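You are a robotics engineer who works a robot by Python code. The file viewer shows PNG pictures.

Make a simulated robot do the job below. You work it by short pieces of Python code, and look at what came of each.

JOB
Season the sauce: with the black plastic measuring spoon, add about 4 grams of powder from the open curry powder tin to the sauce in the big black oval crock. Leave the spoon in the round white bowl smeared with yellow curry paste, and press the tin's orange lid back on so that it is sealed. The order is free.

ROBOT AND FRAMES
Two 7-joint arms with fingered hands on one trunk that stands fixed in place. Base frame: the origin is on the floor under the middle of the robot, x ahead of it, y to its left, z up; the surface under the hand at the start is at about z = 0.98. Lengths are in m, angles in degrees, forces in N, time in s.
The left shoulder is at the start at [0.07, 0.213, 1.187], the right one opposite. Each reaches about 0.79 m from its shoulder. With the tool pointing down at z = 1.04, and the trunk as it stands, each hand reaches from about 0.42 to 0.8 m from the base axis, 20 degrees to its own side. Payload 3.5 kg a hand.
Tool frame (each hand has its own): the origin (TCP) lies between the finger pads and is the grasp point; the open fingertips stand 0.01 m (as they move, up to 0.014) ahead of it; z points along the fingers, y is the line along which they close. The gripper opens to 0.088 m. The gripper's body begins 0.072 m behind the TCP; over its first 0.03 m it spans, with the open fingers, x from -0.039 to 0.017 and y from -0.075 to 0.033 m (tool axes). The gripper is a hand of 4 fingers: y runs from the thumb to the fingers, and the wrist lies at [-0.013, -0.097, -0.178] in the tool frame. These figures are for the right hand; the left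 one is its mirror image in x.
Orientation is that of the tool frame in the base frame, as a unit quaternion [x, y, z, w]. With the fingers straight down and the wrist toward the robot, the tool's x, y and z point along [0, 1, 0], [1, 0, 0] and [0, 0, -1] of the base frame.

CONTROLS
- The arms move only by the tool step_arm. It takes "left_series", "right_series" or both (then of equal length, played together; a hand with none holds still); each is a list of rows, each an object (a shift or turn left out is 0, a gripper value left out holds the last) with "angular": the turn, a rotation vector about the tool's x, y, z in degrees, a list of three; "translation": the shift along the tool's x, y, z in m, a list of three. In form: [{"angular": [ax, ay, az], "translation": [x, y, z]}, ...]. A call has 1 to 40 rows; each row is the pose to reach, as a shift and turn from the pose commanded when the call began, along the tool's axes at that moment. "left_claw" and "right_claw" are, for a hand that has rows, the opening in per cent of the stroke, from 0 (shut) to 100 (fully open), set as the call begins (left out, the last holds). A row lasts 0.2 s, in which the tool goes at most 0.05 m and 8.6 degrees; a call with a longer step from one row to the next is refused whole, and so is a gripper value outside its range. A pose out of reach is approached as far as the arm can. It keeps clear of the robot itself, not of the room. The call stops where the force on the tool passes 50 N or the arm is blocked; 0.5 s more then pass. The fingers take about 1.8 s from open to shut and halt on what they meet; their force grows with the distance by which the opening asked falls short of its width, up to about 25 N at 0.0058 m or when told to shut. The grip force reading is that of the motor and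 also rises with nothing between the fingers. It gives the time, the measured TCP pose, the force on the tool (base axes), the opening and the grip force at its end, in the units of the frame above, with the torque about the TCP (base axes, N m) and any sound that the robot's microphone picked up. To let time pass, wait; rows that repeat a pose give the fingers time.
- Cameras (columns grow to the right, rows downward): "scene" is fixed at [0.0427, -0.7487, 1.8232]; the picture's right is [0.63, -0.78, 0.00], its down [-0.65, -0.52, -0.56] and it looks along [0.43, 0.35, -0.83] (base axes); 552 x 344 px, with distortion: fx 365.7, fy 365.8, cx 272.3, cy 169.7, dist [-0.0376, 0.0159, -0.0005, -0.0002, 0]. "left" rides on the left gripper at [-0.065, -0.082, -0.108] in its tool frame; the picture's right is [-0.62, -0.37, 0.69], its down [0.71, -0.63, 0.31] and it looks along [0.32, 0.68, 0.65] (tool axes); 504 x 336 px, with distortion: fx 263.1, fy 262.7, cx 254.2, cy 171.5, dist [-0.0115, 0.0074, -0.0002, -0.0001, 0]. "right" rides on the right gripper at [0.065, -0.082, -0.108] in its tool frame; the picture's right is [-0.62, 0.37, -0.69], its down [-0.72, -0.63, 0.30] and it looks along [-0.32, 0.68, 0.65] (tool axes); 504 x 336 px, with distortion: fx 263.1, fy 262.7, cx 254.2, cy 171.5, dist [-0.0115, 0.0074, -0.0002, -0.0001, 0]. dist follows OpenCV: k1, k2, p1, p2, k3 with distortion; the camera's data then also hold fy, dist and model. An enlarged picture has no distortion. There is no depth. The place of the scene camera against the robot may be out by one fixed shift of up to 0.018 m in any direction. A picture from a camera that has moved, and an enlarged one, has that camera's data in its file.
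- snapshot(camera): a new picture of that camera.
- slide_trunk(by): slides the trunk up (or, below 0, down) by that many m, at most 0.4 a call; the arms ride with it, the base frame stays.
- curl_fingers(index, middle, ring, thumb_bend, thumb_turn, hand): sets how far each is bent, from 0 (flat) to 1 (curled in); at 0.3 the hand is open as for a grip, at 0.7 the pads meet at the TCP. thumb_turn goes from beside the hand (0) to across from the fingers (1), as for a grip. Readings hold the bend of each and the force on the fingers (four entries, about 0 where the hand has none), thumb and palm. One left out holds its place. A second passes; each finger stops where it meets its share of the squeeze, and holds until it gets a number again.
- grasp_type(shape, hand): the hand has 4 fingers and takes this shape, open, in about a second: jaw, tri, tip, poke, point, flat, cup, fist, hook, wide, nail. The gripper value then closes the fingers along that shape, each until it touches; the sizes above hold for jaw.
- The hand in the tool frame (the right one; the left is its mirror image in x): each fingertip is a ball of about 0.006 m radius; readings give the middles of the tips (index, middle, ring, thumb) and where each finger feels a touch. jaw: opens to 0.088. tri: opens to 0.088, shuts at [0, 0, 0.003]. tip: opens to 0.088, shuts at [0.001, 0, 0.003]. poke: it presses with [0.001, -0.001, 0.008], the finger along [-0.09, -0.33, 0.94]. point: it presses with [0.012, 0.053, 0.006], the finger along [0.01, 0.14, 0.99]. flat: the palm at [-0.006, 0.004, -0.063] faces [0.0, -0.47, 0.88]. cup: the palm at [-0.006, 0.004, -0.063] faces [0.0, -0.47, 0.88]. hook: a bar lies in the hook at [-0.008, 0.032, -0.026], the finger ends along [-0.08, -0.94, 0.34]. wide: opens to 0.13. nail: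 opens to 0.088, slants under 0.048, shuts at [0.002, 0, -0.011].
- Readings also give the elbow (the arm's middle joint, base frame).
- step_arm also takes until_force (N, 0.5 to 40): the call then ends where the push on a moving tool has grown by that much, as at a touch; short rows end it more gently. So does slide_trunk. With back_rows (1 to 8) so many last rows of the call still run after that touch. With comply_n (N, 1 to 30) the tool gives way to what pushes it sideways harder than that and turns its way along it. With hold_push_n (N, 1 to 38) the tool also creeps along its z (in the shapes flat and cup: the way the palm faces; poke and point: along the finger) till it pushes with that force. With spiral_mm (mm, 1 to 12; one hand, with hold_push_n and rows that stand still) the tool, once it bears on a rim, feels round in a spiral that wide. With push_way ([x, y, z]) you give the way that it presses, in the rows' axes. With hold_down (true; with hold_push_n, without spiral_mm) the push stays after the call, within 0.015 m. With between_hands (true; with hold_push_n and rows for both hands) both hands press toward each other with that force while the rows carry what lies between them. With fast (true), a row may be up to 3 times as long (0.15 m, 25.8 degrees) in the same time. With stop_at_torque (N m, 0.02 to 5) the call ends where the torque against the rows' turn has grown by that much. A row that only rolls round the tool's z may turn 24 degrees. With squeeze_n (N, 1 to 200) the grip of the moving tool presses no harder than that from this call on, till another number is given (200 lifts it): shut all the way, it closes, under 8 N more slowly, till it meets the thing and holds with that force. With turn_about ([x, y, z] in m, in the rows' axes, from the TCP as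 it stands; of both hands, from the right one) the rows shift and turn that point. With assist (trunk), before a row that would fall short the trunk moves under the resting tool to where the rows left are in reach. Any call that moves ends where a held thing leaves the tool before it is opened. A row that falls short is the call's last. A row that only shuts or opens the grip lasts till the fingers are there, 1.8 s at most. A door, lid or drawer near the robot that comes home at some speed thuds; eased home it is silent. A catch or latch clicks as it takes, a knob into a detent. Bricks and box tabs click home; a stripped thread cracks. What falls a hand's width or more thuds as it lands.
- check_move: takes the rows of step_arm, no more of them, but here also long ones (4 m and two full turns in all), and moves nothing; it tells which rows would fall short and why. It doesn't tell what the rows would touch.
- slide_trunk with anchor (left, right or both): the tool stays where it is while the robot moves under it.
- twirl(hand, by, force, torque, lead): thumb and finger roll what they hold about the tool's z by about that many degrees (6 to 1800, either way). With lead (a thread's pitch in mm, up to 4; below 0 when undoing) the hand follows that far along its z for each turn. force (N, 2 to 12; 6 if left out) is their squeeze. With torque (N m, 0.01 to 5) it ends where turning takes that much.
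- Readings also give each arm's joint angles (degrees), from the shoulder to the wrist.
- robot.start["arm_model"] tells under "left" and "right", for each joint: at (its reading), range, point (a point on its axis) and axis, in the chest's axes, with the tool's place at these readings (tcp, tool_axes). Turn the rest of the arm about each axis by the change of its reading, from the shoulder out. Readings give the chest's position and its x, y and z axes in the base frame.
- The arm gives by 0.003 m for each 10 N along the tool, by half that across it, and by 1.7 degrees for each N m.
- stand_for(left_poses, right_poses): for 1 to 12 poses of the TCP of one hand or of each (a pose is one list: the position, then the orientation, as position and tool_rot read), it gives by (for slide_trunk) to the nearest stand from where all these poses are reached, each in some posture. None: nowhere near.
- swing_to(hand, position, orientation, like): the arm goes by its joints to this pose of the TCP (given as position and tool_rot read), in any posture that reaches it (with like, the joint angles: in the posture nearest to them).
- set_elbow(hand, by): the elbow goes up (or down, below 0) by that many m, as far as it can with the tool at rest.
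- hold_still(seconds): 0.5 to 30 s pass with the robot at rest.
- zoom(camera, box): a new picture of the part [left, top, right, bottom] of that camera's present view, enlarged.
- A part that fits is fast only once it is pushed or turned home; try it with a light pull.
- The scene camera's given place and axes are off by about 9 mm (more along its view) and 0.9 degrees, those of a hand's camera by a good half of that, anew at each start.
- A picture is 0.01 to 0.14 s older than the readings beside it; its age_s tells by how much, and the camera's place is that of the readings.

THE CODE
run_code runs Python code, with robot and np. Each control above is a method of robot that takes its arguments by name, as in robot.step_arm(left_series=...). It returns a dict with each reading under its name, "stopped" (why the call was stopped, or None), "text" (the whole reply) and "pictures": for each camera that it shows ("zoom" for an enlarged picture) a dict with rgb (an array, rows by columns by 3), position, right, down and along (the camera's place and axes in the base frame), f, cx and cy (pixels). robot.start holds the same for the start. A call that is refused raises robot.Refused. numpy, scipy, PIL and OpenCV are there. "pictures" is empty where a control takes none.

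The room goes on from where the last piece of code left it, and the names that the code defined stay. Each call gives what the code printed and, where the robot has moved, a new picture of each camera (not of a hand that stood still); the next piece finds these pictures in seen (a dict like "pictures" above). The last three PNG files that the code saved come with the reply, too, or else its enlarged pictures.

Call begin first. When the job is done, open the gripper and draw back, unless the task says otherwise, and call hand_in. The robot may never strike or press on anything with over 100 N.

Request:
begin()

```text
The code runs in /workdir/runs/start0.
time: 0.0
left_position: [0.4602, -0.0895, 1.2124]
left_tool_rot: [0.707, 0.707, 0.0, -0.002]
left_force: [-1.0, -0.8, 0.0]
left_moment: [0.03, 0.02, 0.01]
left_width: 0.0877
left_grasp_force: 0.0
left_shape: jaw
left_bend: [0.3, 0.3, 0.3, 0.3, 0.97]
left_finger forces: [0.0, 0.0, 0.1, 0.1, 0.0, 0.0]
left_fingertips: [[-0.0052, 0.0491, 0.0025], [0.0098, 0.0507, 0.0031], [0.0229, 0.0503, -0.0003], [-0.0005, -0.0497, 0.0006]]
left_joint angles: [154.0, -10.7, 65.8, 82.0, 64.2, -30.2, 4.0]
left_elbow: [0.2048, 0.1299, 1.4366]
right_position: [0.2789, -0.4157, 1.2615]
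right_tool_rot: [0.707, 0.707, -0.001, -0.001]
right_force: [0.2, 0.5, 0.5]
right_moment: [-0.01, 0.0, 0.0]
right_width: 0.0873
right_grasp_force: 0.1
right_shape: jaw
right_bend: [0.3, 0.3, 0.3, 0.3, 0.97]
right_finger forces: [0.1, 0.0, 0.0, 0.0, 0.0, 0.1]
right_fingertips: [[0.0047, 0.0483, 0.0023], [-0.0089, 0.0499, 0.0032], [-0.0232, 0.0493, 0.0], [-0.0001, -0.05, 0.001]]
right_joint angles: [169.7, -10.1, -92.0, 113.6, -79.5, -42.0, -18.3]
right_elbow: [0.1214, -0.1902, 1.4775]
trunk travel left (down, up): [-0.75, 0.09]
chest position: [0.0021, -0.0014, 1.1862]
chest axes: [[1.0, 0.0002, -0.0018], [-0.0002, 1.0, 0.0014], [0.0018, -0.0014, 1.0]]
at 0 s; pictures: scene, right, left
```

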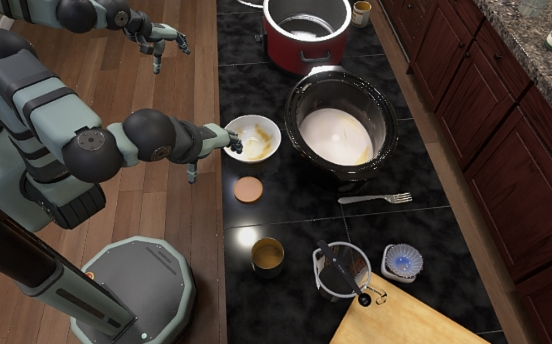

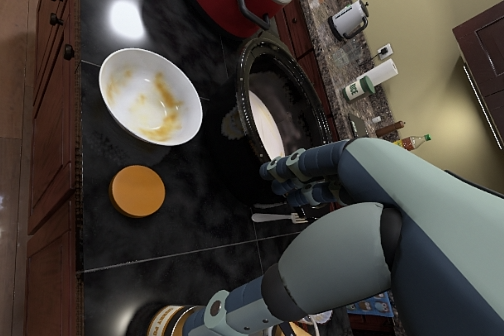

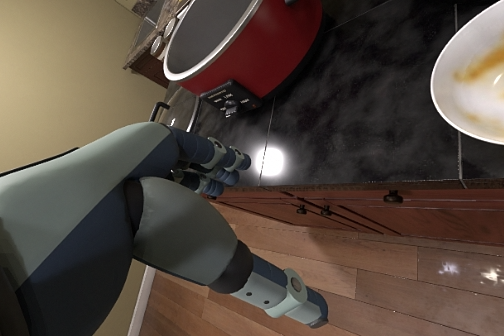

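```python
import json
from PIL import Image
s=robot.start
print(s.keys())
for k,v in s['pictures'].items():
    print(k,{a:(b if a!='rgb' else b.shape) for a,b in v.items()})
print(s['arm_model'])
z1=robot.zoom(camera='scene',box=[290,225,430,325])
Image.fromarray(z1['pictures']['zoom']['rgb']).save('a.png')
z2=robot.zoom(camera='scene',box=[205,160,325,300])
Image.fromarray(z2['pictures']['zoom']['rgb']).save('b.png')
z3=robot.zoom(camera='scene',box=[200,50,420,215])
Image.fromarray(z3['pictures']['zoom']['rgb']).save('c.png')
print({a:(b if a!='rgb' else b.shape) for a,b in z1['pictures']['zoom'].items()})
```

```text
dict_keys(['stopped', 'text', 'time', 'left_position', 'left_tool_rot', 'left_force', 'left_moment', 'left_width', 'left_grasp_force', 'left_shape', 'left_bend', 'left_finger forces', 'left_fingertips', 'left_joint angles', 'left_elbow', 'right_position', 'right_tool_rot', 'right_force', 'right_moment', 'right_width', 'right_grasp_force', 'right_shape', 'right_bend', 'right_finger forces', 'right_fingertips', 'right_joint angles', 'right_elbow', 'trunk travel left (down, up)', 'chest position', 'chest axes', 'pictures', 'arm_model'])
scene {'position': array([ 0.0427, -0.7487,  1.8232]), 'right': array([ 0.6256, -0.7802,  0.    ]), 'down': array([-0.6484, -0.52  , -0.556 ]), 'along': array([ 0.4338,  0.3478, -0.8312]), 'f': 365.7, 'cx': 272.3, 'cy': 169.7, 'fy': 365.8, 'dist': array([-0.0376,  0.0159, -0.0005, -0.0002,  0.    ]), 'model': 'radial', 'age_s': 0.05, 'rgb': (344, 552, 3)}
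right {'position': array([ 0.1957, -0.3495,  1.3702]), 'right': array([ 0.3671, -0.6207,  0.6927]), 'down': array([-0.6305, -0.7137, -0.3052]), 'along': array([ 0.6839, -0.3247, -0.6534]), 'f': 263.1, 'cx': 254.2, 'cy': 171.5, 'fy': 262.7, 'dist': array([-0.0115,  0.0074, -0.0002, -0.0001,  0.    ]), 'model': 'radial', 'age_s': 0.051, 'rgb': (336, 504, 3)}
left {'position': array([ 0.3786, -0.155 ,  1.32  ]), 'right': array([-0.368 , -0.6197, -0.6932]), 'down': array([-0.6302,  0.7145, -0.3041]), 'along': array([ 0.6837,  0.3249, -0.6534]), 'f': 263.1, 'cx': 254.2, 'cy': 171.5, 'fy': 262.7, 'dist': array([-0.0115,  0.0074, -0.0002, -0.0001,  0.    ]), 'model': 'radial', 'age_s': 0.043, 'rgb': (336, 504, 3)}
{'left': {'at': [154.02, -10.75, 65.76, 81.99, 64.16, -30.2, 4.0], 'range': [[-66.0, 170.0], [-23.0, 147.0], [-147.0, 147.0], [2.0, 144.0], [-84.0, 84.0], [-115.0, 115.0], [-172.0, 172.0]], 'point': [[0.0678, 0.1471, 0.0001], [0.0678, 0.2146, 0.0], [0.1058, 0.1982, 0.0783], [0.2029, 0.134, 0.2513], [0.292, -0.0701, 0.2327], [0.3587, -0.0727, 0.2048], [0.3919, -0.0727, 0.1609]], 'axis': [[0.0, -1.0, 0.0014], [-0.8997, 0.0006, 0.4364], [-0.4288, 0.1852, -0.8842], [0.8538, 0.4029, -0.3296], [0.3835, -0.0585, 0.9217], [-0.0553, -0.9977, -0.0404], [-0.6039, 0.0012, 0.797]], 'slides': [False, False, False, False, False, False, False], 'tcp': [0.456, -0.0855, 0.0272], 'tool_axes': [[-0.0004, 1.0, -0.0018], [1.0, 0.0004, 0.0026], [0.0026, -0.0018, -1.0]]}, 'right': {'at': [169.72, -10.12, -91.99, 113.59, -79.55, -42.01, -18.3], 'range': [[-66.0, 170.0], [-23.0, 147.0], [-147.0, 147.0], [2.0, 144.0], [-84.0, 84.0], [-115.0, 115.0], [-172.0, 172.0]], 'point': [[0.0678, -0.1437, 0.0005], [0.0678, -0.2112, 0.0006], [0.0832, -0.1955, 0.0863], [0.1191, -0.1874, 0.2917], [0.1076, -0.4095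, 0.2701], [0.1767, -0.4247, 0.2551], [0.2099, -0.4248, 0.2112]], 'axis': [[0.0, -1.0, 0.0014], [0.9843, -0.0003, -0.1767], [0.1739, 0.1771, 0.9687], [0.9848, -0.0344, -0.1705], [-0.1582, 0.2314, -0.9599], [-0.2499, -0.9499, -0.1878], [0.6039, -0.0013, -0.7971]], 'slides': [False, False, False, False, False, False, False], 'tcp': [0.274, -0.4124, 0.0775], 'tool_axes': [[-0.0003, 1.0, -0.0019], [1.0, 0.0003, 0.0026], [0.0026, -0.0019, -1.0]]}}
{'position': array([ 0.0427, -0.7487,  1.8232]), 'right': array([ 0.6256, -0.7802,  0.    ]), 'down': array([-0.6484, -0.52  , -0.556 ]), 'along': array([ 0.4338,  0.3478, -0.8312]), 'f': 1243.3, 'cx': -25.8, 'cy': -188.3, 'age_s': 0.05, 'rgb': (347, 552, 3)}
at 0 s; pictures: a.png, b.png, c.png
```

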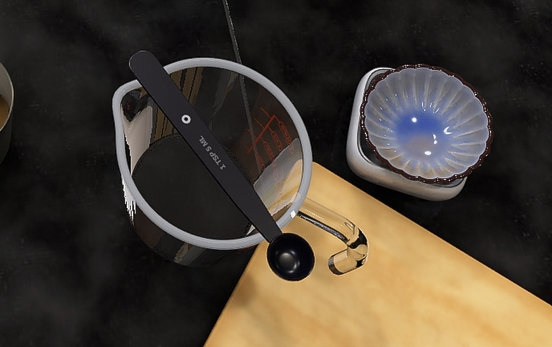

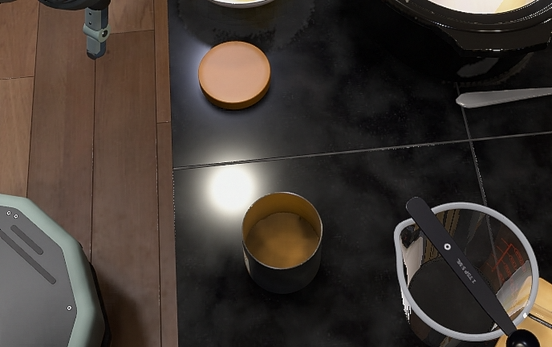

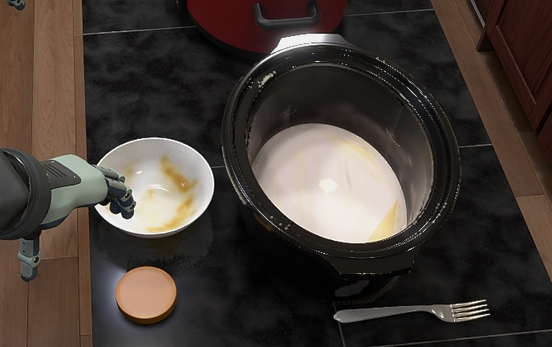

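```python
import cv2
from scipy.spatial.transform import Rotation as Rot
np.set_printoptions(precision=4,suppress=True,linewidth=150)
def ray(cam,u,v):
    if 'dist' in cam and cam.get('dist') is not None:
        K=np.array([[cam['f'],0,cam['cx']],[0,cam.get('fy',cam['f']),cam['cy']],[0,0,1]])
        p=cv2.undistortPoints(np.array([[[u,v]]],float),K,np.array(cam['dist'],float))[0,0]
    else:
        p=[(u-cam['cx'])/cam['f'],(v-cam['cy'])/cam['f']]
    d=np.array(cam['right'])*p[0]+np.array(cam['down'])*p[1]+np.array(cam['along'])
    return np.array(cam['position'],float),d/np.linalg.norm(d)
def onz(cam,u,v,z):
    o,d=ray(cam,u,v); return o+d*(z-o[2])/d[2]
def proj(cam,P):
    P=np.atleast_2d(P)-np.array(cam['position'])
    X=np.stack([P@cam['right'],P@cam['down'],P@cam['along']],1)
    K=np.array([[cam['f'],0,cam['cx']],[0,cam.get('fy',cam['f']),cam['cy']],[0,0,1]])
    d=np.array(cam['dist'],float) if cam.get('dist') is not None else np.zeros(5)
    return cv2.projectPoints(X.astype(float),np.zeros(3),np.zeros(3),K,d)[0][:,0]
def tri(obs):
    A=np.zeros((3,3));b=np.zeros(3)
    rs=[ray(*o) for o in obs]
    for o,d in rs:
        M=np.eye(3)-np.outer(d,d);A+=M;b+=M@o
    p=np.linalg.solve(A,b)
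    return p,[float(np.linalg.norm(np.cross(p-o,d))) for o,d in rs]
S0=s['pictures']['scene'];R0=s['pictures']['right'];L0=s['pictures']['left']
Z1=z1['pictures']['zoom'];Z2=z2['pictures']['zoom'];Z3=z3['pictures']['zoom']
print('lid',tri([(Z2,234,71),(R0,138,190)]))
print('bowl',tri([(Z3,154,186),(R0,150,96)]))
for n,c,u,v in [('tin rim',Z2,282,230),('spoon end',Z1,139,57),('spoon bowl',Z1,290,256),('crock',Z3,342,160)]:
    for z in (1.0,1.05,1.1): print(n,onz(c,u,v,z))
for (u,v) in [(218,20),(221,170),(226,340),(370,30),(500,330)]:
    print(onz(S0,u,v,0.98))
Image.fromarray(cv2.resize(S0['rgb'],None,fx=2.5,fy=2.5,interpolation=cv2.INTER_CUBIC)).save('a.png')
Image.fromarray(cv2.resize(R0['rgb'],None,fx=2.5,fy=2.5,interpolation=cv2.INTER_CUBIC)).save('b.png')
```

```text
lid (array([ 0.3859, -0.3883,  0.988 ]), [0.004101501357212091, 0.004101501357212013])
bowl (array([ 0.5192, -0.2914,  0.9966]), [0.003004231673633846, 0.003004231673633771])
tin rim [ 0.2806 -0.5433  1.    ]
tin rim [ 0.2661 -0.5558  1.05  ]
tin rim [ 0.2517 -0.5683  1.1   ]
spoon end [ 0.3829 -0.6246  1.    ]
spoon end [ 0.3622 -0.6322  1.05  ]
spoon end [ 0.3415 -0.6397  1.1   ]
spoon bowl [ 0.3312 -0.7776  1.    ]
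spoon bowl [ 0.3137 -0.7759  1.05  ]
spoon bowl [ 0.2962 -0.7741  1.1   ]
crock [ 0.7221 -0.4677  1.    ]
crock [ 0.6808 -0.4847  1.05  ]
crock [ 0.6396 -0.5018  1.1   ]
[0.8929 0.201  0.98  ]
[ 0.3929 -0.2855  0.98  ]
[ 0.0809 -0.5919  0.98  ]
[ 1.2057 -0.2874  0.98  ]
[ 0.4653 -1.0447  0.98  ]
at 0 s; pictures: a.png, b.png
```

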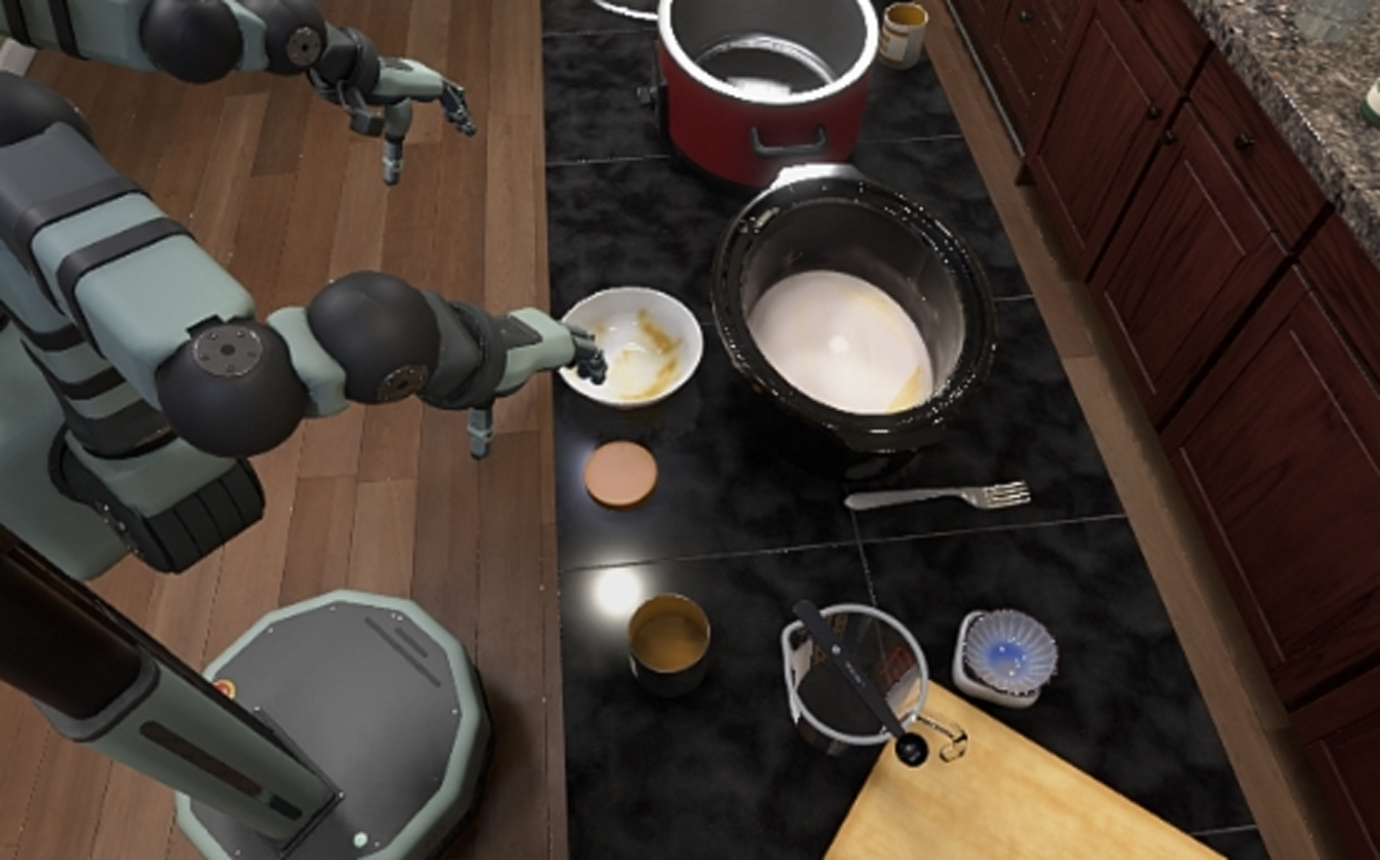

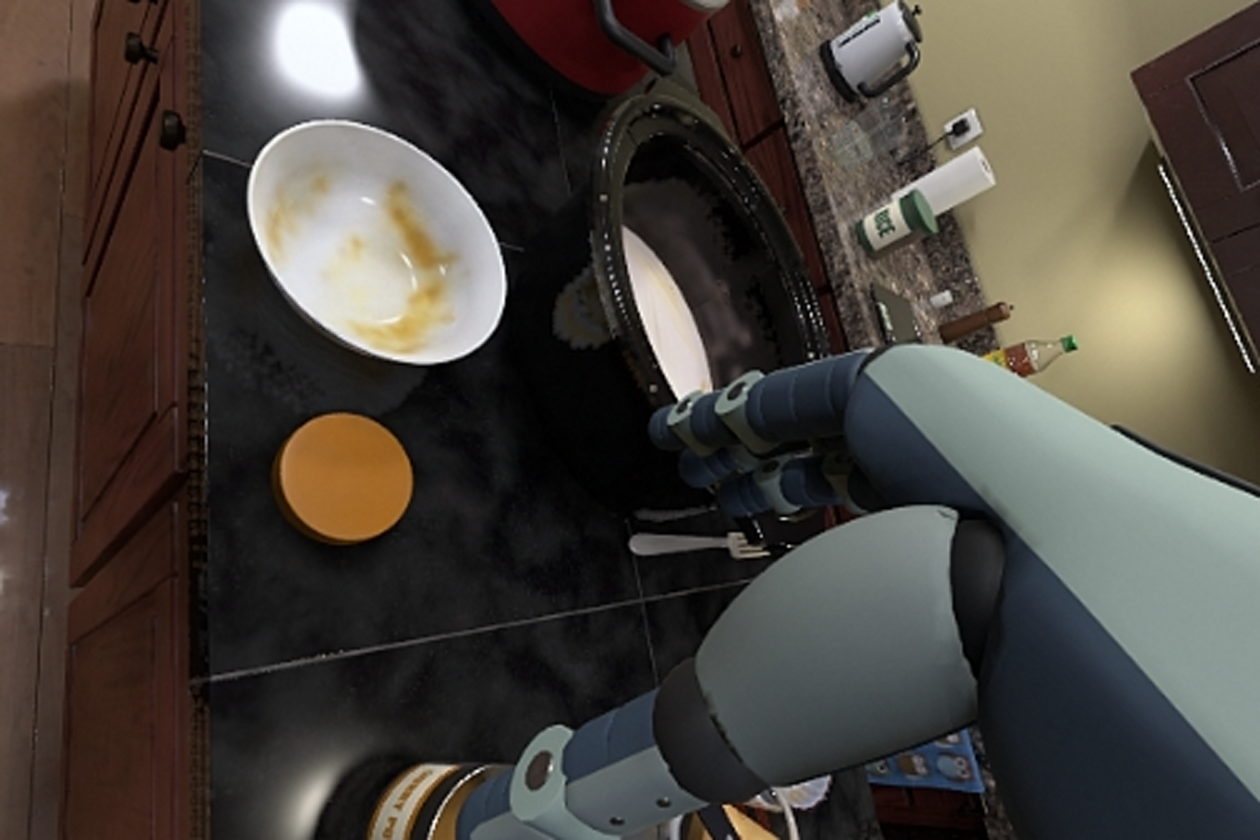

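```python
from scipy.spatial.transform import Slerp
ST={'r':s}
def upd(r):
    if r is not None and 'right_position' in r: ST['r']=r
    return r
def pose(h='right'):
    r=ST['r']; return np.array(r[h+'_position']),Rot.from_quat(r[h+'_tool_rot']).as_matrix()
def Rz(a): return Rot.from_euler('z',a,degrees=True).as_matrix()
def Ry(a): return Rot.from_euler('y',a,degrees=True).as_matrix()
def Rx(a): return Rot.from_euler('x',a,degrees=True).as_matrix()
RD=np.array([[0,1,0],[1,0,0],[0,0,-1.]]).T
def Rdown(yaw): return Rz(yaw)@RD
def q(R): return [float(x) for x in Rot.from_matrix(R).as_quat()]
def mkrows(poses,p0,R0_):
    return [{'translation':[float(x) for x in R0_.T@(p-p0)],'angular':[float(x) for x in Rot.from_matrix(R0_.T@R).as_rotvec(degrees=True)]} for p,R in poses]
def interp(p0,Ra,p1,Rb,ds=0.025,da=6,ease=False,nmin=1):
    ang=np.degrees(Rot.from_matrix(Ra.T@Rb).magnitude())
    k=1.5 if ease else 1
    n=max(nmin,int(np.ceil(k*max(np.linalg.norm(p1-p0)/ds,ang/da))))
    rv=Rot.from_matrix(Ra.T@Rb).as_rotvec()
    out=[]
    for i in range(1,n+1):
        t=i/n
        if ease: t=t*t*(3-2*t)
        out.append((p0+(p1-p0)*t,Ra@Rot.from_rotvec(rv*t).as_matrix()))
    return out
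def brief(r,h='right'):
    print('t',r.get('time'),'stop',r.get('stopped'),'pos',r[h+'_position'],'q',r[h+'_tool_rot'],'F',r[h+'_force'],'w',r[h+'_width'],'gf',r[h+'_grasp_force'],'J',r[h+'_joint angles'],'chestz',r['chest position'][2])
def play(poses,h='right',claw=None,verbose=True,**kw):
    r=None
    for i in range(0,len(poses),40):
        p0,Ra=pose(h)
        a={h+'_series':mkrows(poses[i:i+40],p0,Ra)}
        if claw is not None: a[h+'_claw']=claw
        r=upd(robot.step_arm(**a,**kw))
        if r['stopped']: break
    if verbose: brief(r,h)
    return r
def goto(p,R=None,h='right',ds=0.025,da=6,ease=False,hold=0,**kw):
    p0,Ra=pose(h)
    if R is None: R=Ra
    ps=interp(p0,Ra,np.array(p,float),R,ds,da,ease)
    return play(ps+[ps[-1]]*hold,h,**kw)
def check(poses,h='right'):
    p0,Ra=pose(h)
    r=robot.check_move(**{h+'_series':mkrows(poses,p0,Ra)})
    return r['text']
def save(cam,name,k=2):
    im=cam['rgb']
    if k!=1: im=cv2.resize(im,None,fx=k,fy=k,interpolation=cv2.INTER_CUBIC)
    Image.fromarray(im).save(name)
def snap(c): return robot.snapshot(camera=c)['pictures'][c]
def zoom(c,box): return robot.zoom(camera=c,box=[int(b) for b in box])['pictures']['zoom']
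for yaw in (-30,-60,-90,-120,-150,-180,160):
    print(yaw,check([(np.array([0.33,-0.66,1.25]),Rdown(-45)),(np.array([0.33,-0.66,1.25]),Rdown(yaw))])[:400])
```

```text
-30 every row is in reach
right fingertips at the last pose, as now bent (base frame): [[0.373, -0.679, 1.249], [0.367, -0.692, 1.248], [0.36, -0.704, 1.251], [0.285, -0.634, 1.25]]
-60 every row is in reach
right fingertips at the last pose, as now bent (base frame): [[0.357, -0.699, 1.249], [0.346, -0.707, 1.248], [0.334, -0.714, 1.251], [0.303, -0.616, 1.25]]
-90 every row is in reach
right fingertips at the last pose, as now bent (base frame): [[0.333, -0.708, 1.249], [0.32, -0.709, 1.248], [0.305, -0.709, 1.251], [0.328, -0.609, 1.25]]
-120 every row is in reach
right fingertips at the last pose, as now bent (base frame): [[0.308, -0.704, 1.249], [0.296, -0.698, 1.248], [0.284, -0.691, 1.251], [0.353, -0.616, 1.25]]
-150 every row is in reach
right fingertips at the last pose, as now bent (base frame): [[0.289, -0.688, 1.249], [0.281, -0.676, 1.248], [0.274, -0.664, 1.251], [0.372, -0.634, 1.25]]
-180 right hand would fall short: row 2 (row 2: joint 6 at its end (1 is at the shoulder); short by 0.002 m and 12.0 degrees; no clear posture reaches the last pose from here; it does with the tool turned by [-21.0, -21.0, 0.0] degrees about the base axes; with assist the robot looks for a place from which the rows are in reach)
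right fingertips at the last pose, as now bent (base frame): [[0.279, -0.6
160 right hand would fall short: row 2 (row 2: the arm would meet the robot's body; short by 0.001 m and 146.0 degrees; no clear posture reaches the last pose from here; with assist the robot looks for a place from which the rows are in reach)
right fingertips at the last pose, as now bent (base frame): [[0.281, -0.647, 1.249], [0.285, -0.633, 1.248], [0.289, -0.62, 1.251], [0.375, -0.676, 1.25]]
at 0 s; pictures: scene
```

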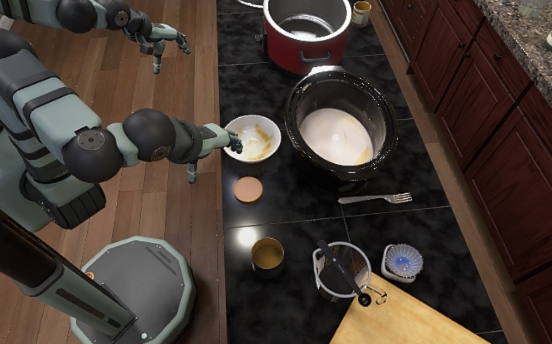

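```python
r=goto([0.22,-0.48,1.24],Rdown(-90))
A1=snap('right'); save(A1,'a.png',2)
```

```text
t 3.6 stop None pos [0.2411, -0.4545, 1.2494] q [0.956, 0.295, 0.001, -0.001] F [-0.5, -0.1, 0.0] w 0.0873 gf 0.1 J [139.2, -17.8, -125.3, 124.3, -79.5, -30.9, 13.2] chestz 1.1859
at 4 s; pictures: scene, right, a.png
```

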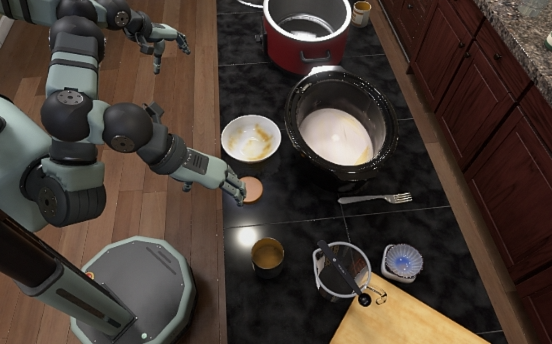

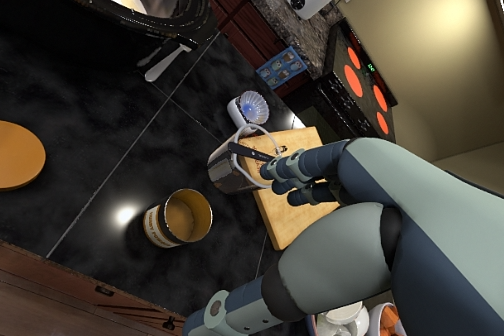

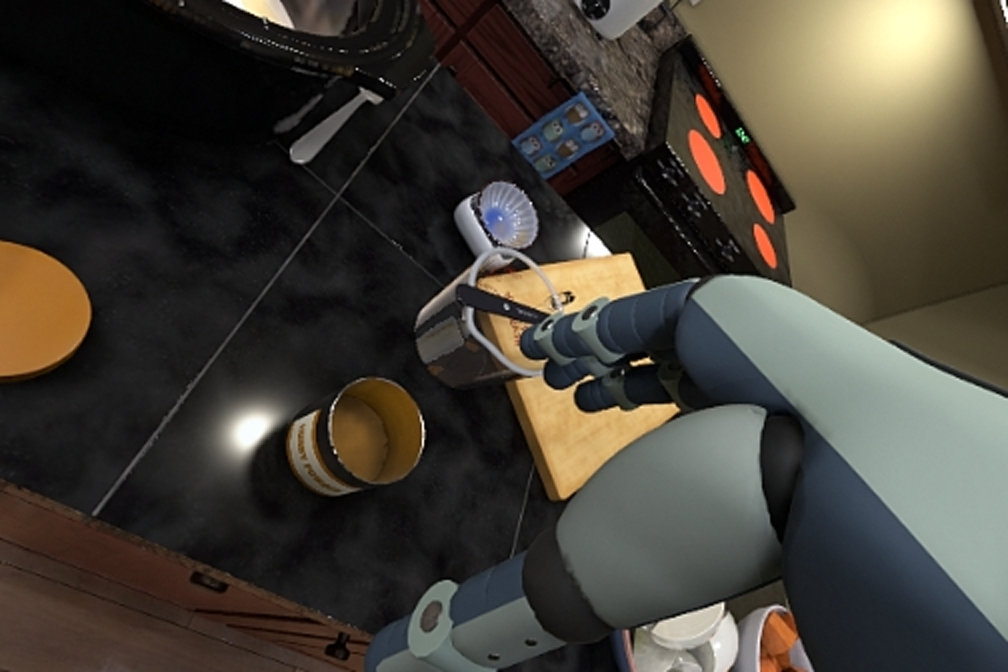

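```python
print(r['text'][:900])
A1t=zoom('right',[135,175,225,260]); save(A1t,'a.png',2)
A1s=zoom('right',[195,110,305,205]); save(A1s,'b.png',2)
AM=s['arm_model']
def fk(J,h='right',chest=None,full=False):
    m=AM[h]
    Rc=np.eye(3);tc=np.zeros(3);pts=[];axs=[]
    for i in range(7):
        a=np.array(m['axis'][i]);a=a/np.linalg.norm(a);p=np.array(m['point'][i])
        pts.append(Rc@p+tc);axs.append(Rc@a)
        Ri=Rot.from_rotvec(a*np.radians(J[i]-m['at'][i])).as_matrix()
        tc=Rc@(p-Ri@p)+tc;Rc=Rc@Ri
    P=Rc@np.array(m['tcp'])+tc;R=Rc@np.array(m['tool_axes']).T
    C=np.array(ST['r']['chest axes']).T;c=np.array(ST['r']['chest position']).copy()
    if chest is not None: c[2]=chest
    if full: return C@P+c,C@R,[C@p+c for p in pts],[C@a for a in axs]
    return C@P+c,C@R
P,R=fk(r['right_joint angles']);print(P,q(R),r['right_position'],r['right_tool_rot'])
```

```text
time: 3.6
left_position: [0.46, -0.0896, 1.2121]
left_tool_rot: [0.707, 0.707, 0.0, -0.002]
left_force: [0.7, 0.7, -0.3]
left_moment: [0.02, 0.01, 0.0]
left_width: 0.0877
left_grasp_force: 0.1
left_shape: jaw
left_bend: [0.3, 0.3, 0.3, 0.3, 0.97]
left_finger forces: [0.0, 0.0, 0.1, 0.0, 0.0, 0.0]
left_fingertips: [[-0.0052, 0.0491, 0.0025], [0.0098, 0.0507, 0.0031], [0.0229, 0.0503, -0.0003], [-0.0005, -0.0497, 0.0006]]
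left_joint angles: [154.1, -10.9, 65.8, 81.9, 64.2, -30.4, 4.0]
left_elbow: [0.2047, 0.1317, 1.4385]
right_position: [0.2411, -0.4545, 1.2494]
right_tool_rot: [0.956, 0.295, 0.001, -0.001]
right_force: [-0.5, -0.1, 0.0]
right_moment: [0.03, -0.02, 0.02]
right_width: 0.0873
right_grasp_force: 0.1
right_shape: jaw
right_bend: [0.3, 0.3, 0.3, 0.3, 0.97]
right_finger forces: [0.0, 0.1, 0.0, 0.0, 0.0, 0.1]
right_fingertips: [[0.0047, 0.0483, 0.0023], [-0.0089, 0.0499, 0.0032],
[ 0.239  -0.4528  1.2502] [0.9553501426315891, 0.29546654797916433, 0.0023035883397235436, 0.0005634534936171891] [0.2411, -0.4545, 1.2494] [0.956, 0.295, 0.001, -0.001]
at 4 s; pictures: a.png, b.png
```

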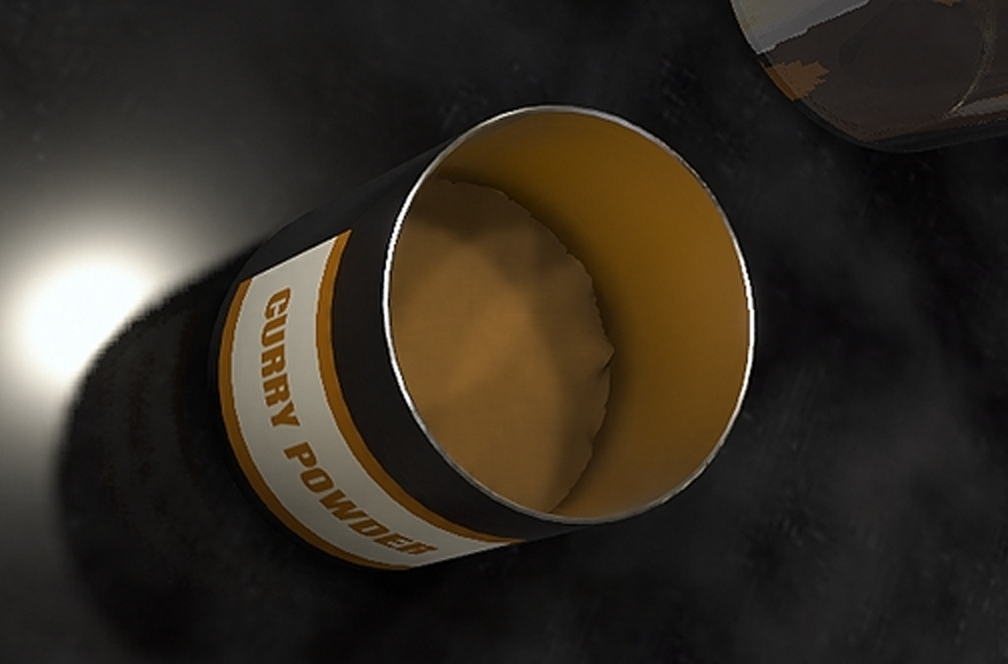

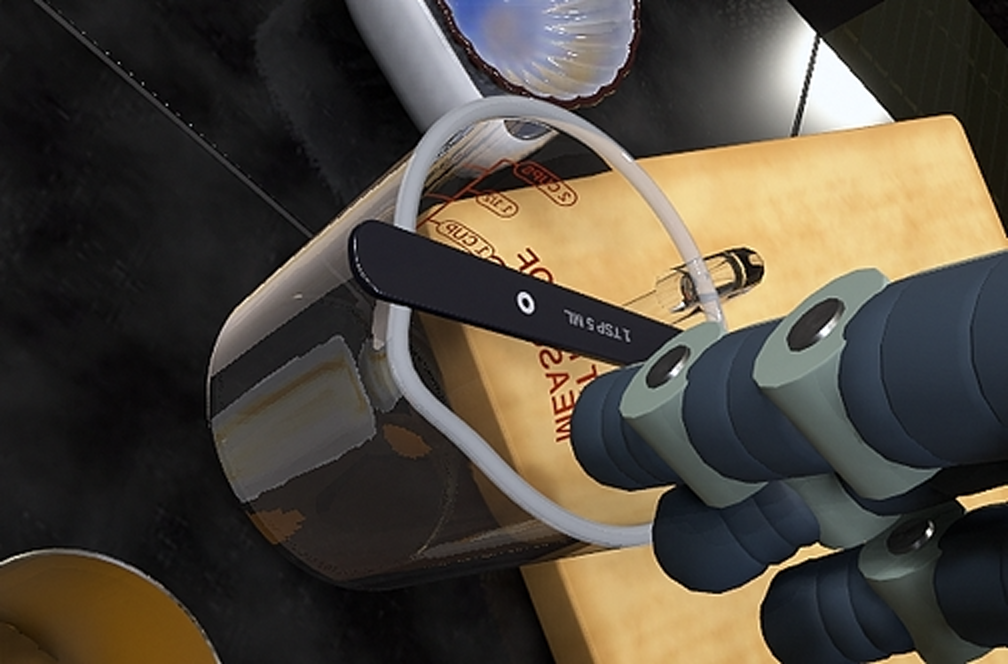

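```python
print(r['text'][900:])
from scipy.optimize import least_squares
def ik(p,R,J0,h='right',chest=None,w=0.0005):
    rng=np.array(AM[h]['range'],float)
    J0=np.clip(np.array(J0,float),rng[:,0]+1.1,rng[:,1]-1.1)
    def f(J):
        P,Q=fk(J,h,chest)
        return np.r_[(P-p)*10,Rot.from_matrix(Q.T@R).as_rotvec()*2,(J-J0)*w*0.1]
    o=least_squares(f,J0,bounds=(rng[:,0]+1,rng[:,1]-1))
    P,Q=fk(o.x,h,chest)
    return o.x,np.linalg.norm(P-p),np.degrees(Rot.from_matrix(Q.T@R).magnitude())
print(tri([(Z1,186,119),(A1s,526/2,301/2)]))
print(tri([(Z2,282,231),(A1t,570/2,313/2)]))
```

```text
[-0.0232, 0.0493, 0.0], [-0.0001, -0.05, 0.001]]
right_joint angles: [139.2, -17.8, -125.3, 124.3, -79.5, -30.9, 13.2]
right_elbow: [0.2453, -0.1445, 1.4149]
right hand out of reach, approached as far as the arm can: row 11 (row 11: the arm would meet the other arm; short by 0.006 m and 6.0 degrees)
right joints allow a turn about the tool's z of: [0.0, -50.0]
trunk travel left (down, up): [-0.75, 0.09]
chest position: [0.0025, -0.001, 1.1859]
chest axes: [[1.0, 0.0, -0.0021], [0.0, 1.0, 0.0011], [0.0021, -0.0011, 1.0]]
(array([ 0.3326, -0.682 ,  1.0766]), [0.00289142884575008, 0.0028914288457499706])
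(array([ 0.2647, -0.5533,  1.0404]), [0.0034695527452200843, 0.003469552745220054])
at 4 s; pictures: none, as the robot has not moved
```

```python
print(check([(np.array([0.42,0.22,1.22]),Rdown(0))],'left'))
r=goto([0.42,0.22,1.22],Rdown(0),h='left')
print(check([(np.array([0.22,-0.53,1.22]),Rdown(-90))]))
r=goto([0.22,-0.53,1.22],Rdown(-90))
A2=snap('right'); save(A2,'a.png',2)
```

```text
every row is in reach
left fingertips at the last pose, as now bent (base frame): [[0.468, 0.217, 1.218], [0.469, 0.231, 1.217], [0.469, 0.245, 1.22], [0.369, 0.222, 1.218]]
t 7.1 stop None pos [0.4195, 0.2221, 1.2189] q [0.707, 0.707, 0.0, 0.0] F [-0.3, 0.9, 0.9] w 0.0877 gf 0.1 J [166.6, 46.0, 57.7, 120.5, 74.6, -21.6, -20.3] chestz 1.187
every row is in reach
right fingertips at the last pose, as now bent (base frame): [[0.225, -0.58, 1.217], [0.211, -0.581, 1.216], [0.197, -0.581, 1.219], [0.22, -0.481, 1.218]]
t 8.6 stop None pos [0.2199, -0.5297, 1.2205] q [1.0, -0.003, -0.001, 0.001] F [0.0, -0.3, -0.8] w 0.0873 gf 0.1 J [129.9, -11.1, -119.7, 119.8, -61.7, -28.4, 39.7] chestz 1.1865
at 9 s; pictures: scene, right, left, a.png
```

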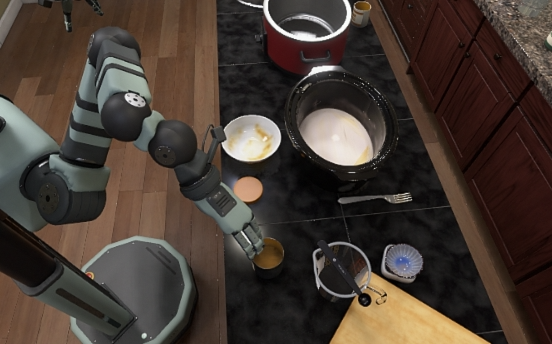

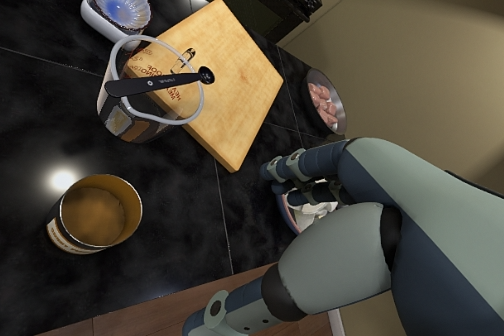

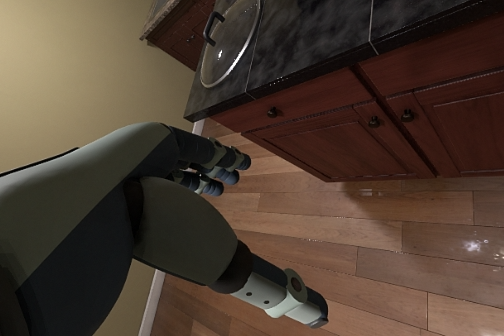

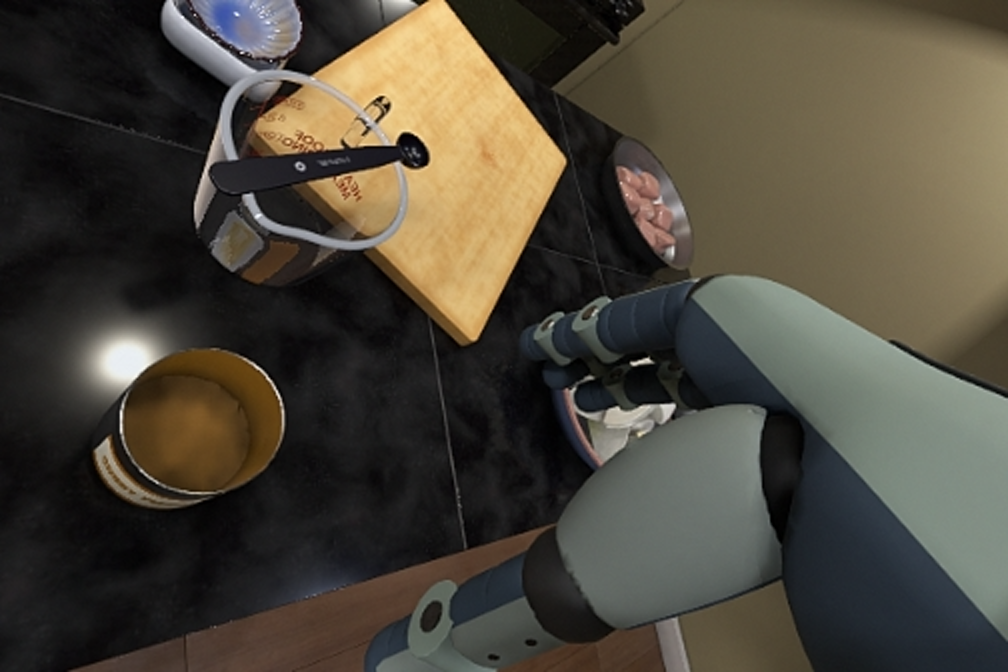

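```python
A2t=zoom('right',[35,160,155,265]); save(A2t,'a.png',2)
A2s=zoom('right',[90,30,225,130]); save(A2s,'b.png',2)
r=goto([0.30,-0.66,1.20],Rdown(-70))
A3=snap('right'); save(A3,'c.png',2)
```

```text
t 10.6 stop None pos [0.2992, -0.6606, 1.1993] q [0.985, 0.173, 0.0, 0.001] F [-0.2, 0.5, -0.3] w 0.0873 gf 0.1 J [135.2, 13.5, -103.7, 86.4, -62.2, -17.7, 39.3] chestz 1.1868
at 11 s; pictures: scene, right, a.png, b.png, c.png
```

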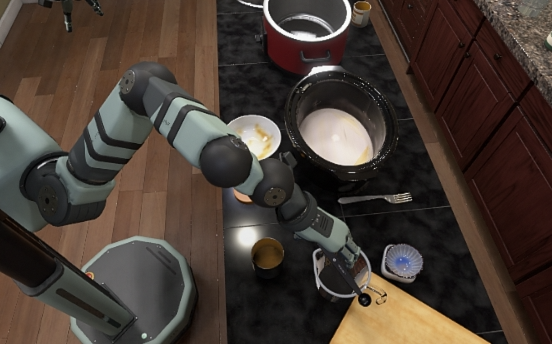

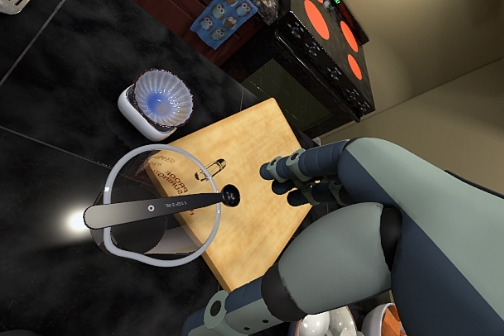

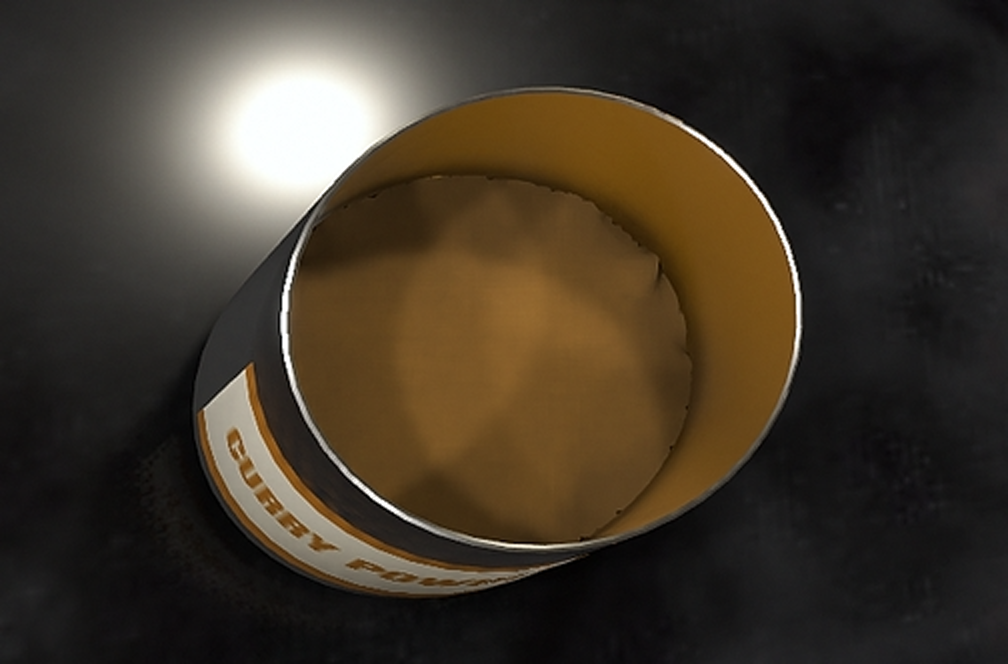

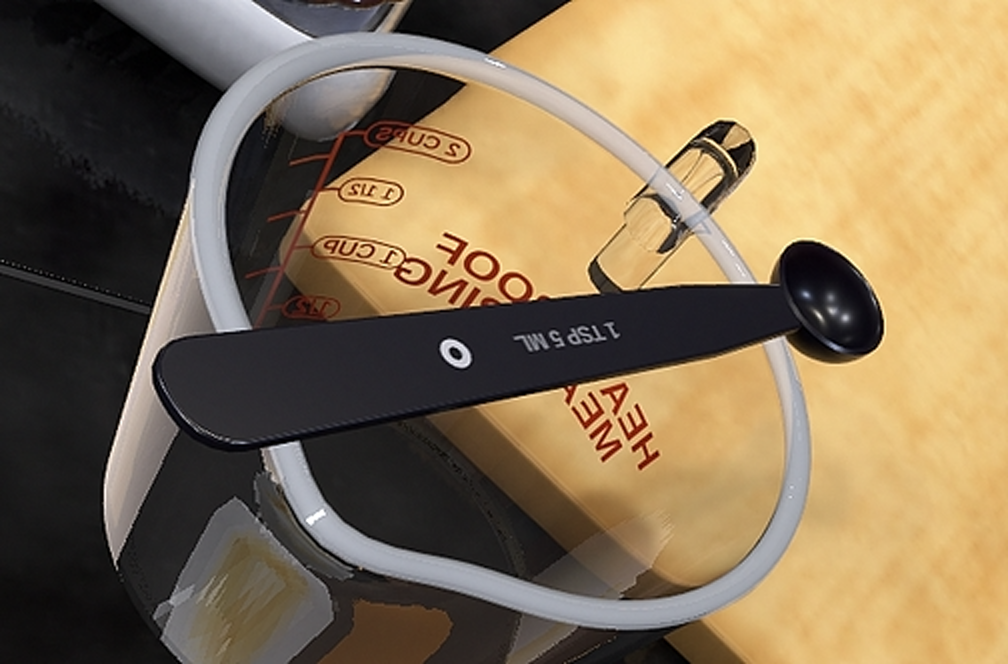

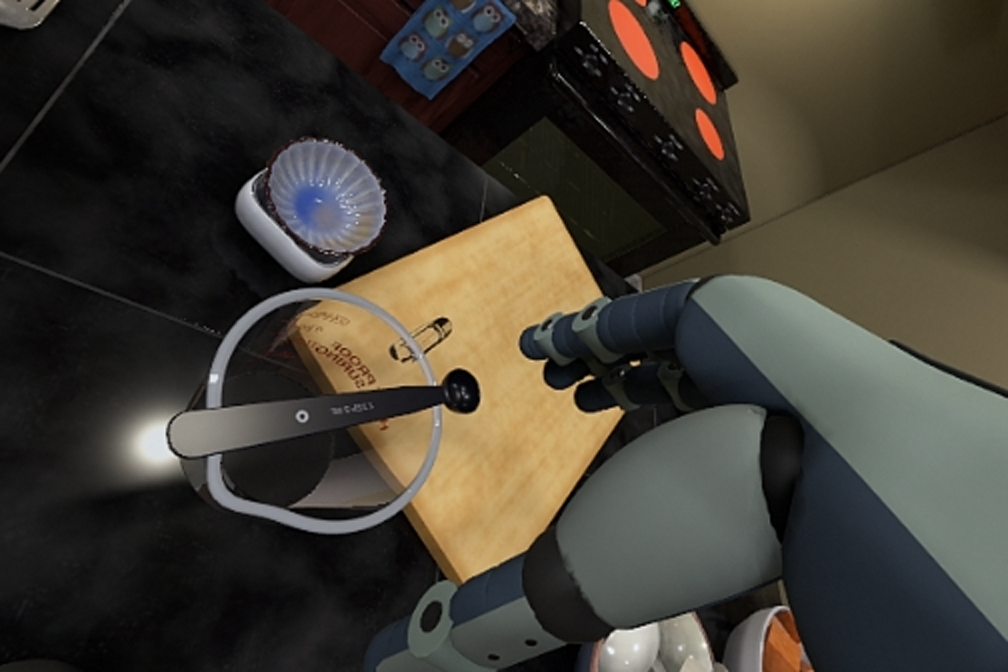

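```python
A3s=zoom('right',[75,135,250,275]); save(A3s,'a.png',2)
print(check([(np.array([0.27,-0.70,1.17]),Rdown(-20))]))
r=goto([0.27,-0.70,1.17],Rdown(-20))
A4=snap('right'); save(A4,'c.png',2)
```

```text
every row is in reach
right fingertips at the last pose, as now bent (base frame): [[0.319, -0.712, 1.167], [0.315, -0.726, 1.166], [0.31, -0.739, 1.169], [0.224, -0.684, 1.168]]
t 12.9 stop None pos [0.2713, -0.6999, 1.1684] q [0.817, 0.576, 0.002, -0.002] F [-0.5, -0.7, 0.2] w 0.0873 gf 0.0 J [161.7, 42.0, -95.7, 57.3, -75.1, -29.6, -2.0] chestz 1.1872
at 13 s; pictures: scene, right, a.png, c.png
```

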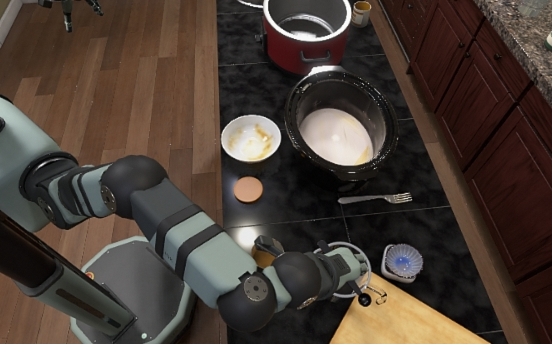

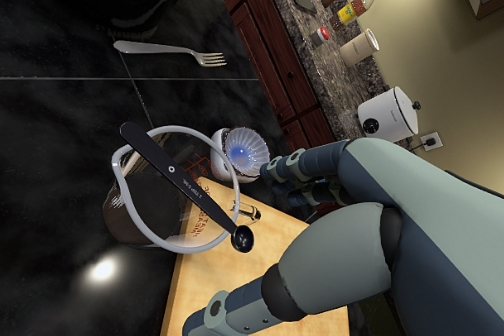

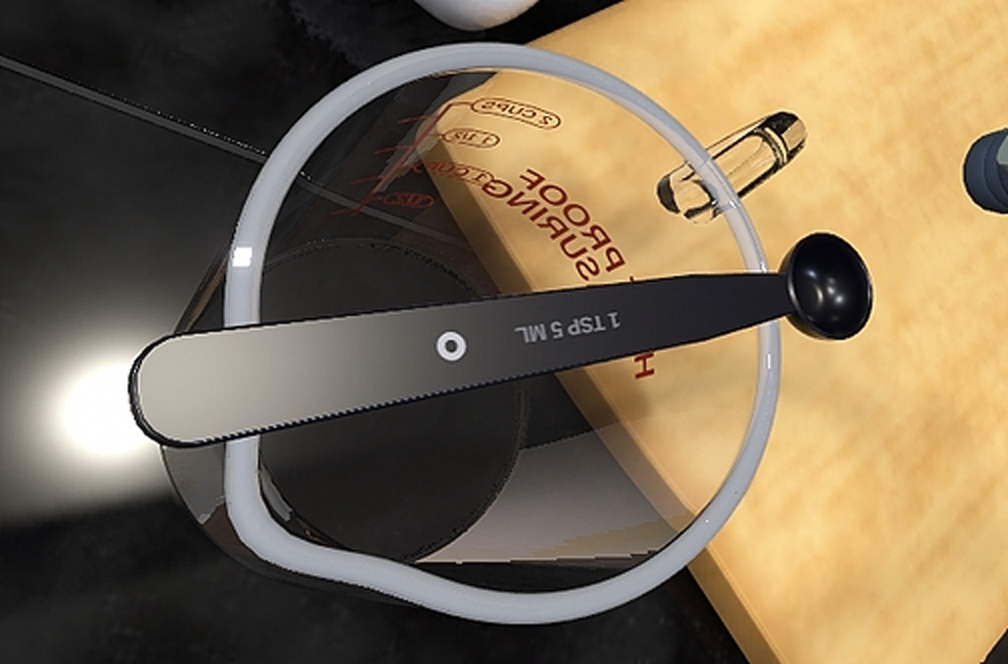

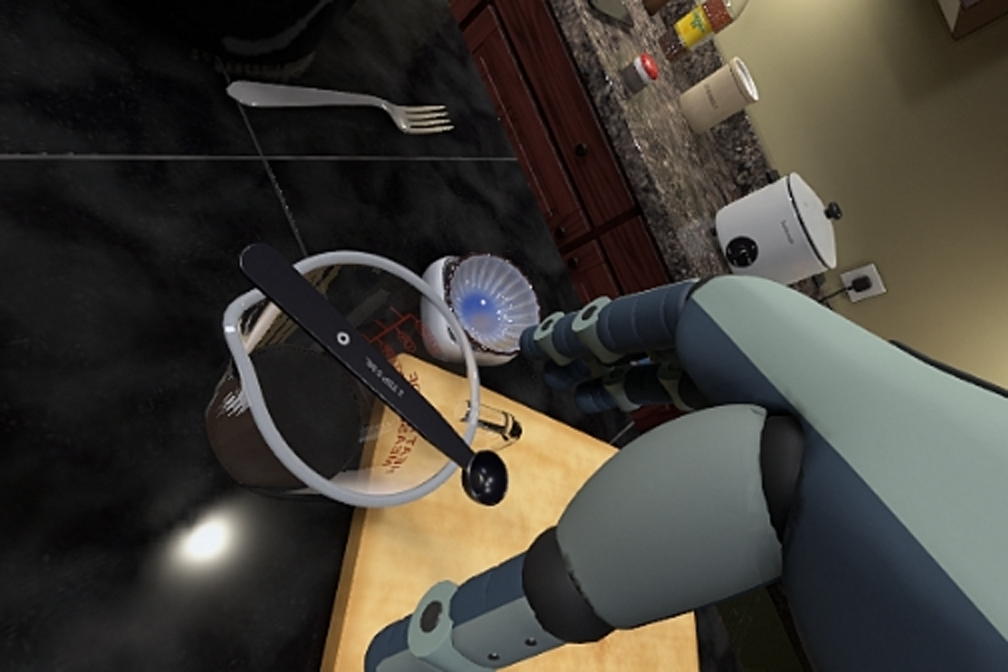

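```python
A4s=zoom('right',[100,110,270,265]); save(A4s,'a.png',2)
def h2(c,u,v,k=2): return (c,(u+0.5)/k-0.5,(v+0.5)/k-0.5)
print('ring',tri([h2(A1s,526,301),h2(A2s,456,353),h2(A3s,451,346),h2(A4,343,339)]))
print('bowl',tri([h2(A2s,830,300),h2(A3s,830,285),h2(A4,486,477)]))
def circ_fit(views,c0,r0):
    # views: list of (cam,[(u,v)..]) horizontal circle
    def f(x):
        o=[]
        for cam,pts in views:
            for u,v in pts:
                P=onz(cam,u,v,x[2]); o.append(np.linalg.norm(P[:2]-x[:2])-x[3])
        return o
    o=least_squares(f,np.r_[c0,r0]); return o.x,np.std(o.fun)
def hh(pts,k=2): return [((u+0.5)/k-0.5,(v+0.5)/k-0.5) for u,v in pts]
t1=hh([(386,300),(400,220),(450,145),(545,106),(650,138),(725,220),(752,320),(735,420),(660,502),(580,521),(480,492),(410,405)])
t2=hh([(285,315),(310,220),(400,133),(545,89),(680,122),(770,210),(799,310),(770,420),(690,505),(540,548),(400,513),(315,420)])
print('tin rim',circ_fit([(A1t,t1),(A2t,t2)],[0.265,-0.553,1.04],0.035))
```

```text
ring (array([ 0.3315, -0.6804,  1.0752]), [0.0019719802405473003, 0.0032589895237778665, 0.0025018555056455184, 0.00230926586923595])
bowl (array([ 0.301 , -0.7761,  1.0724]), [0.0028304209968895563, 0.0025378902465489055, 0.002047471967067131])
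tin rim (array([ 0.2639, -0.5473,  1.0498,  0.0357]), np.float64(0.0019844538998922676))
at 13 s; pictures: a.png
```

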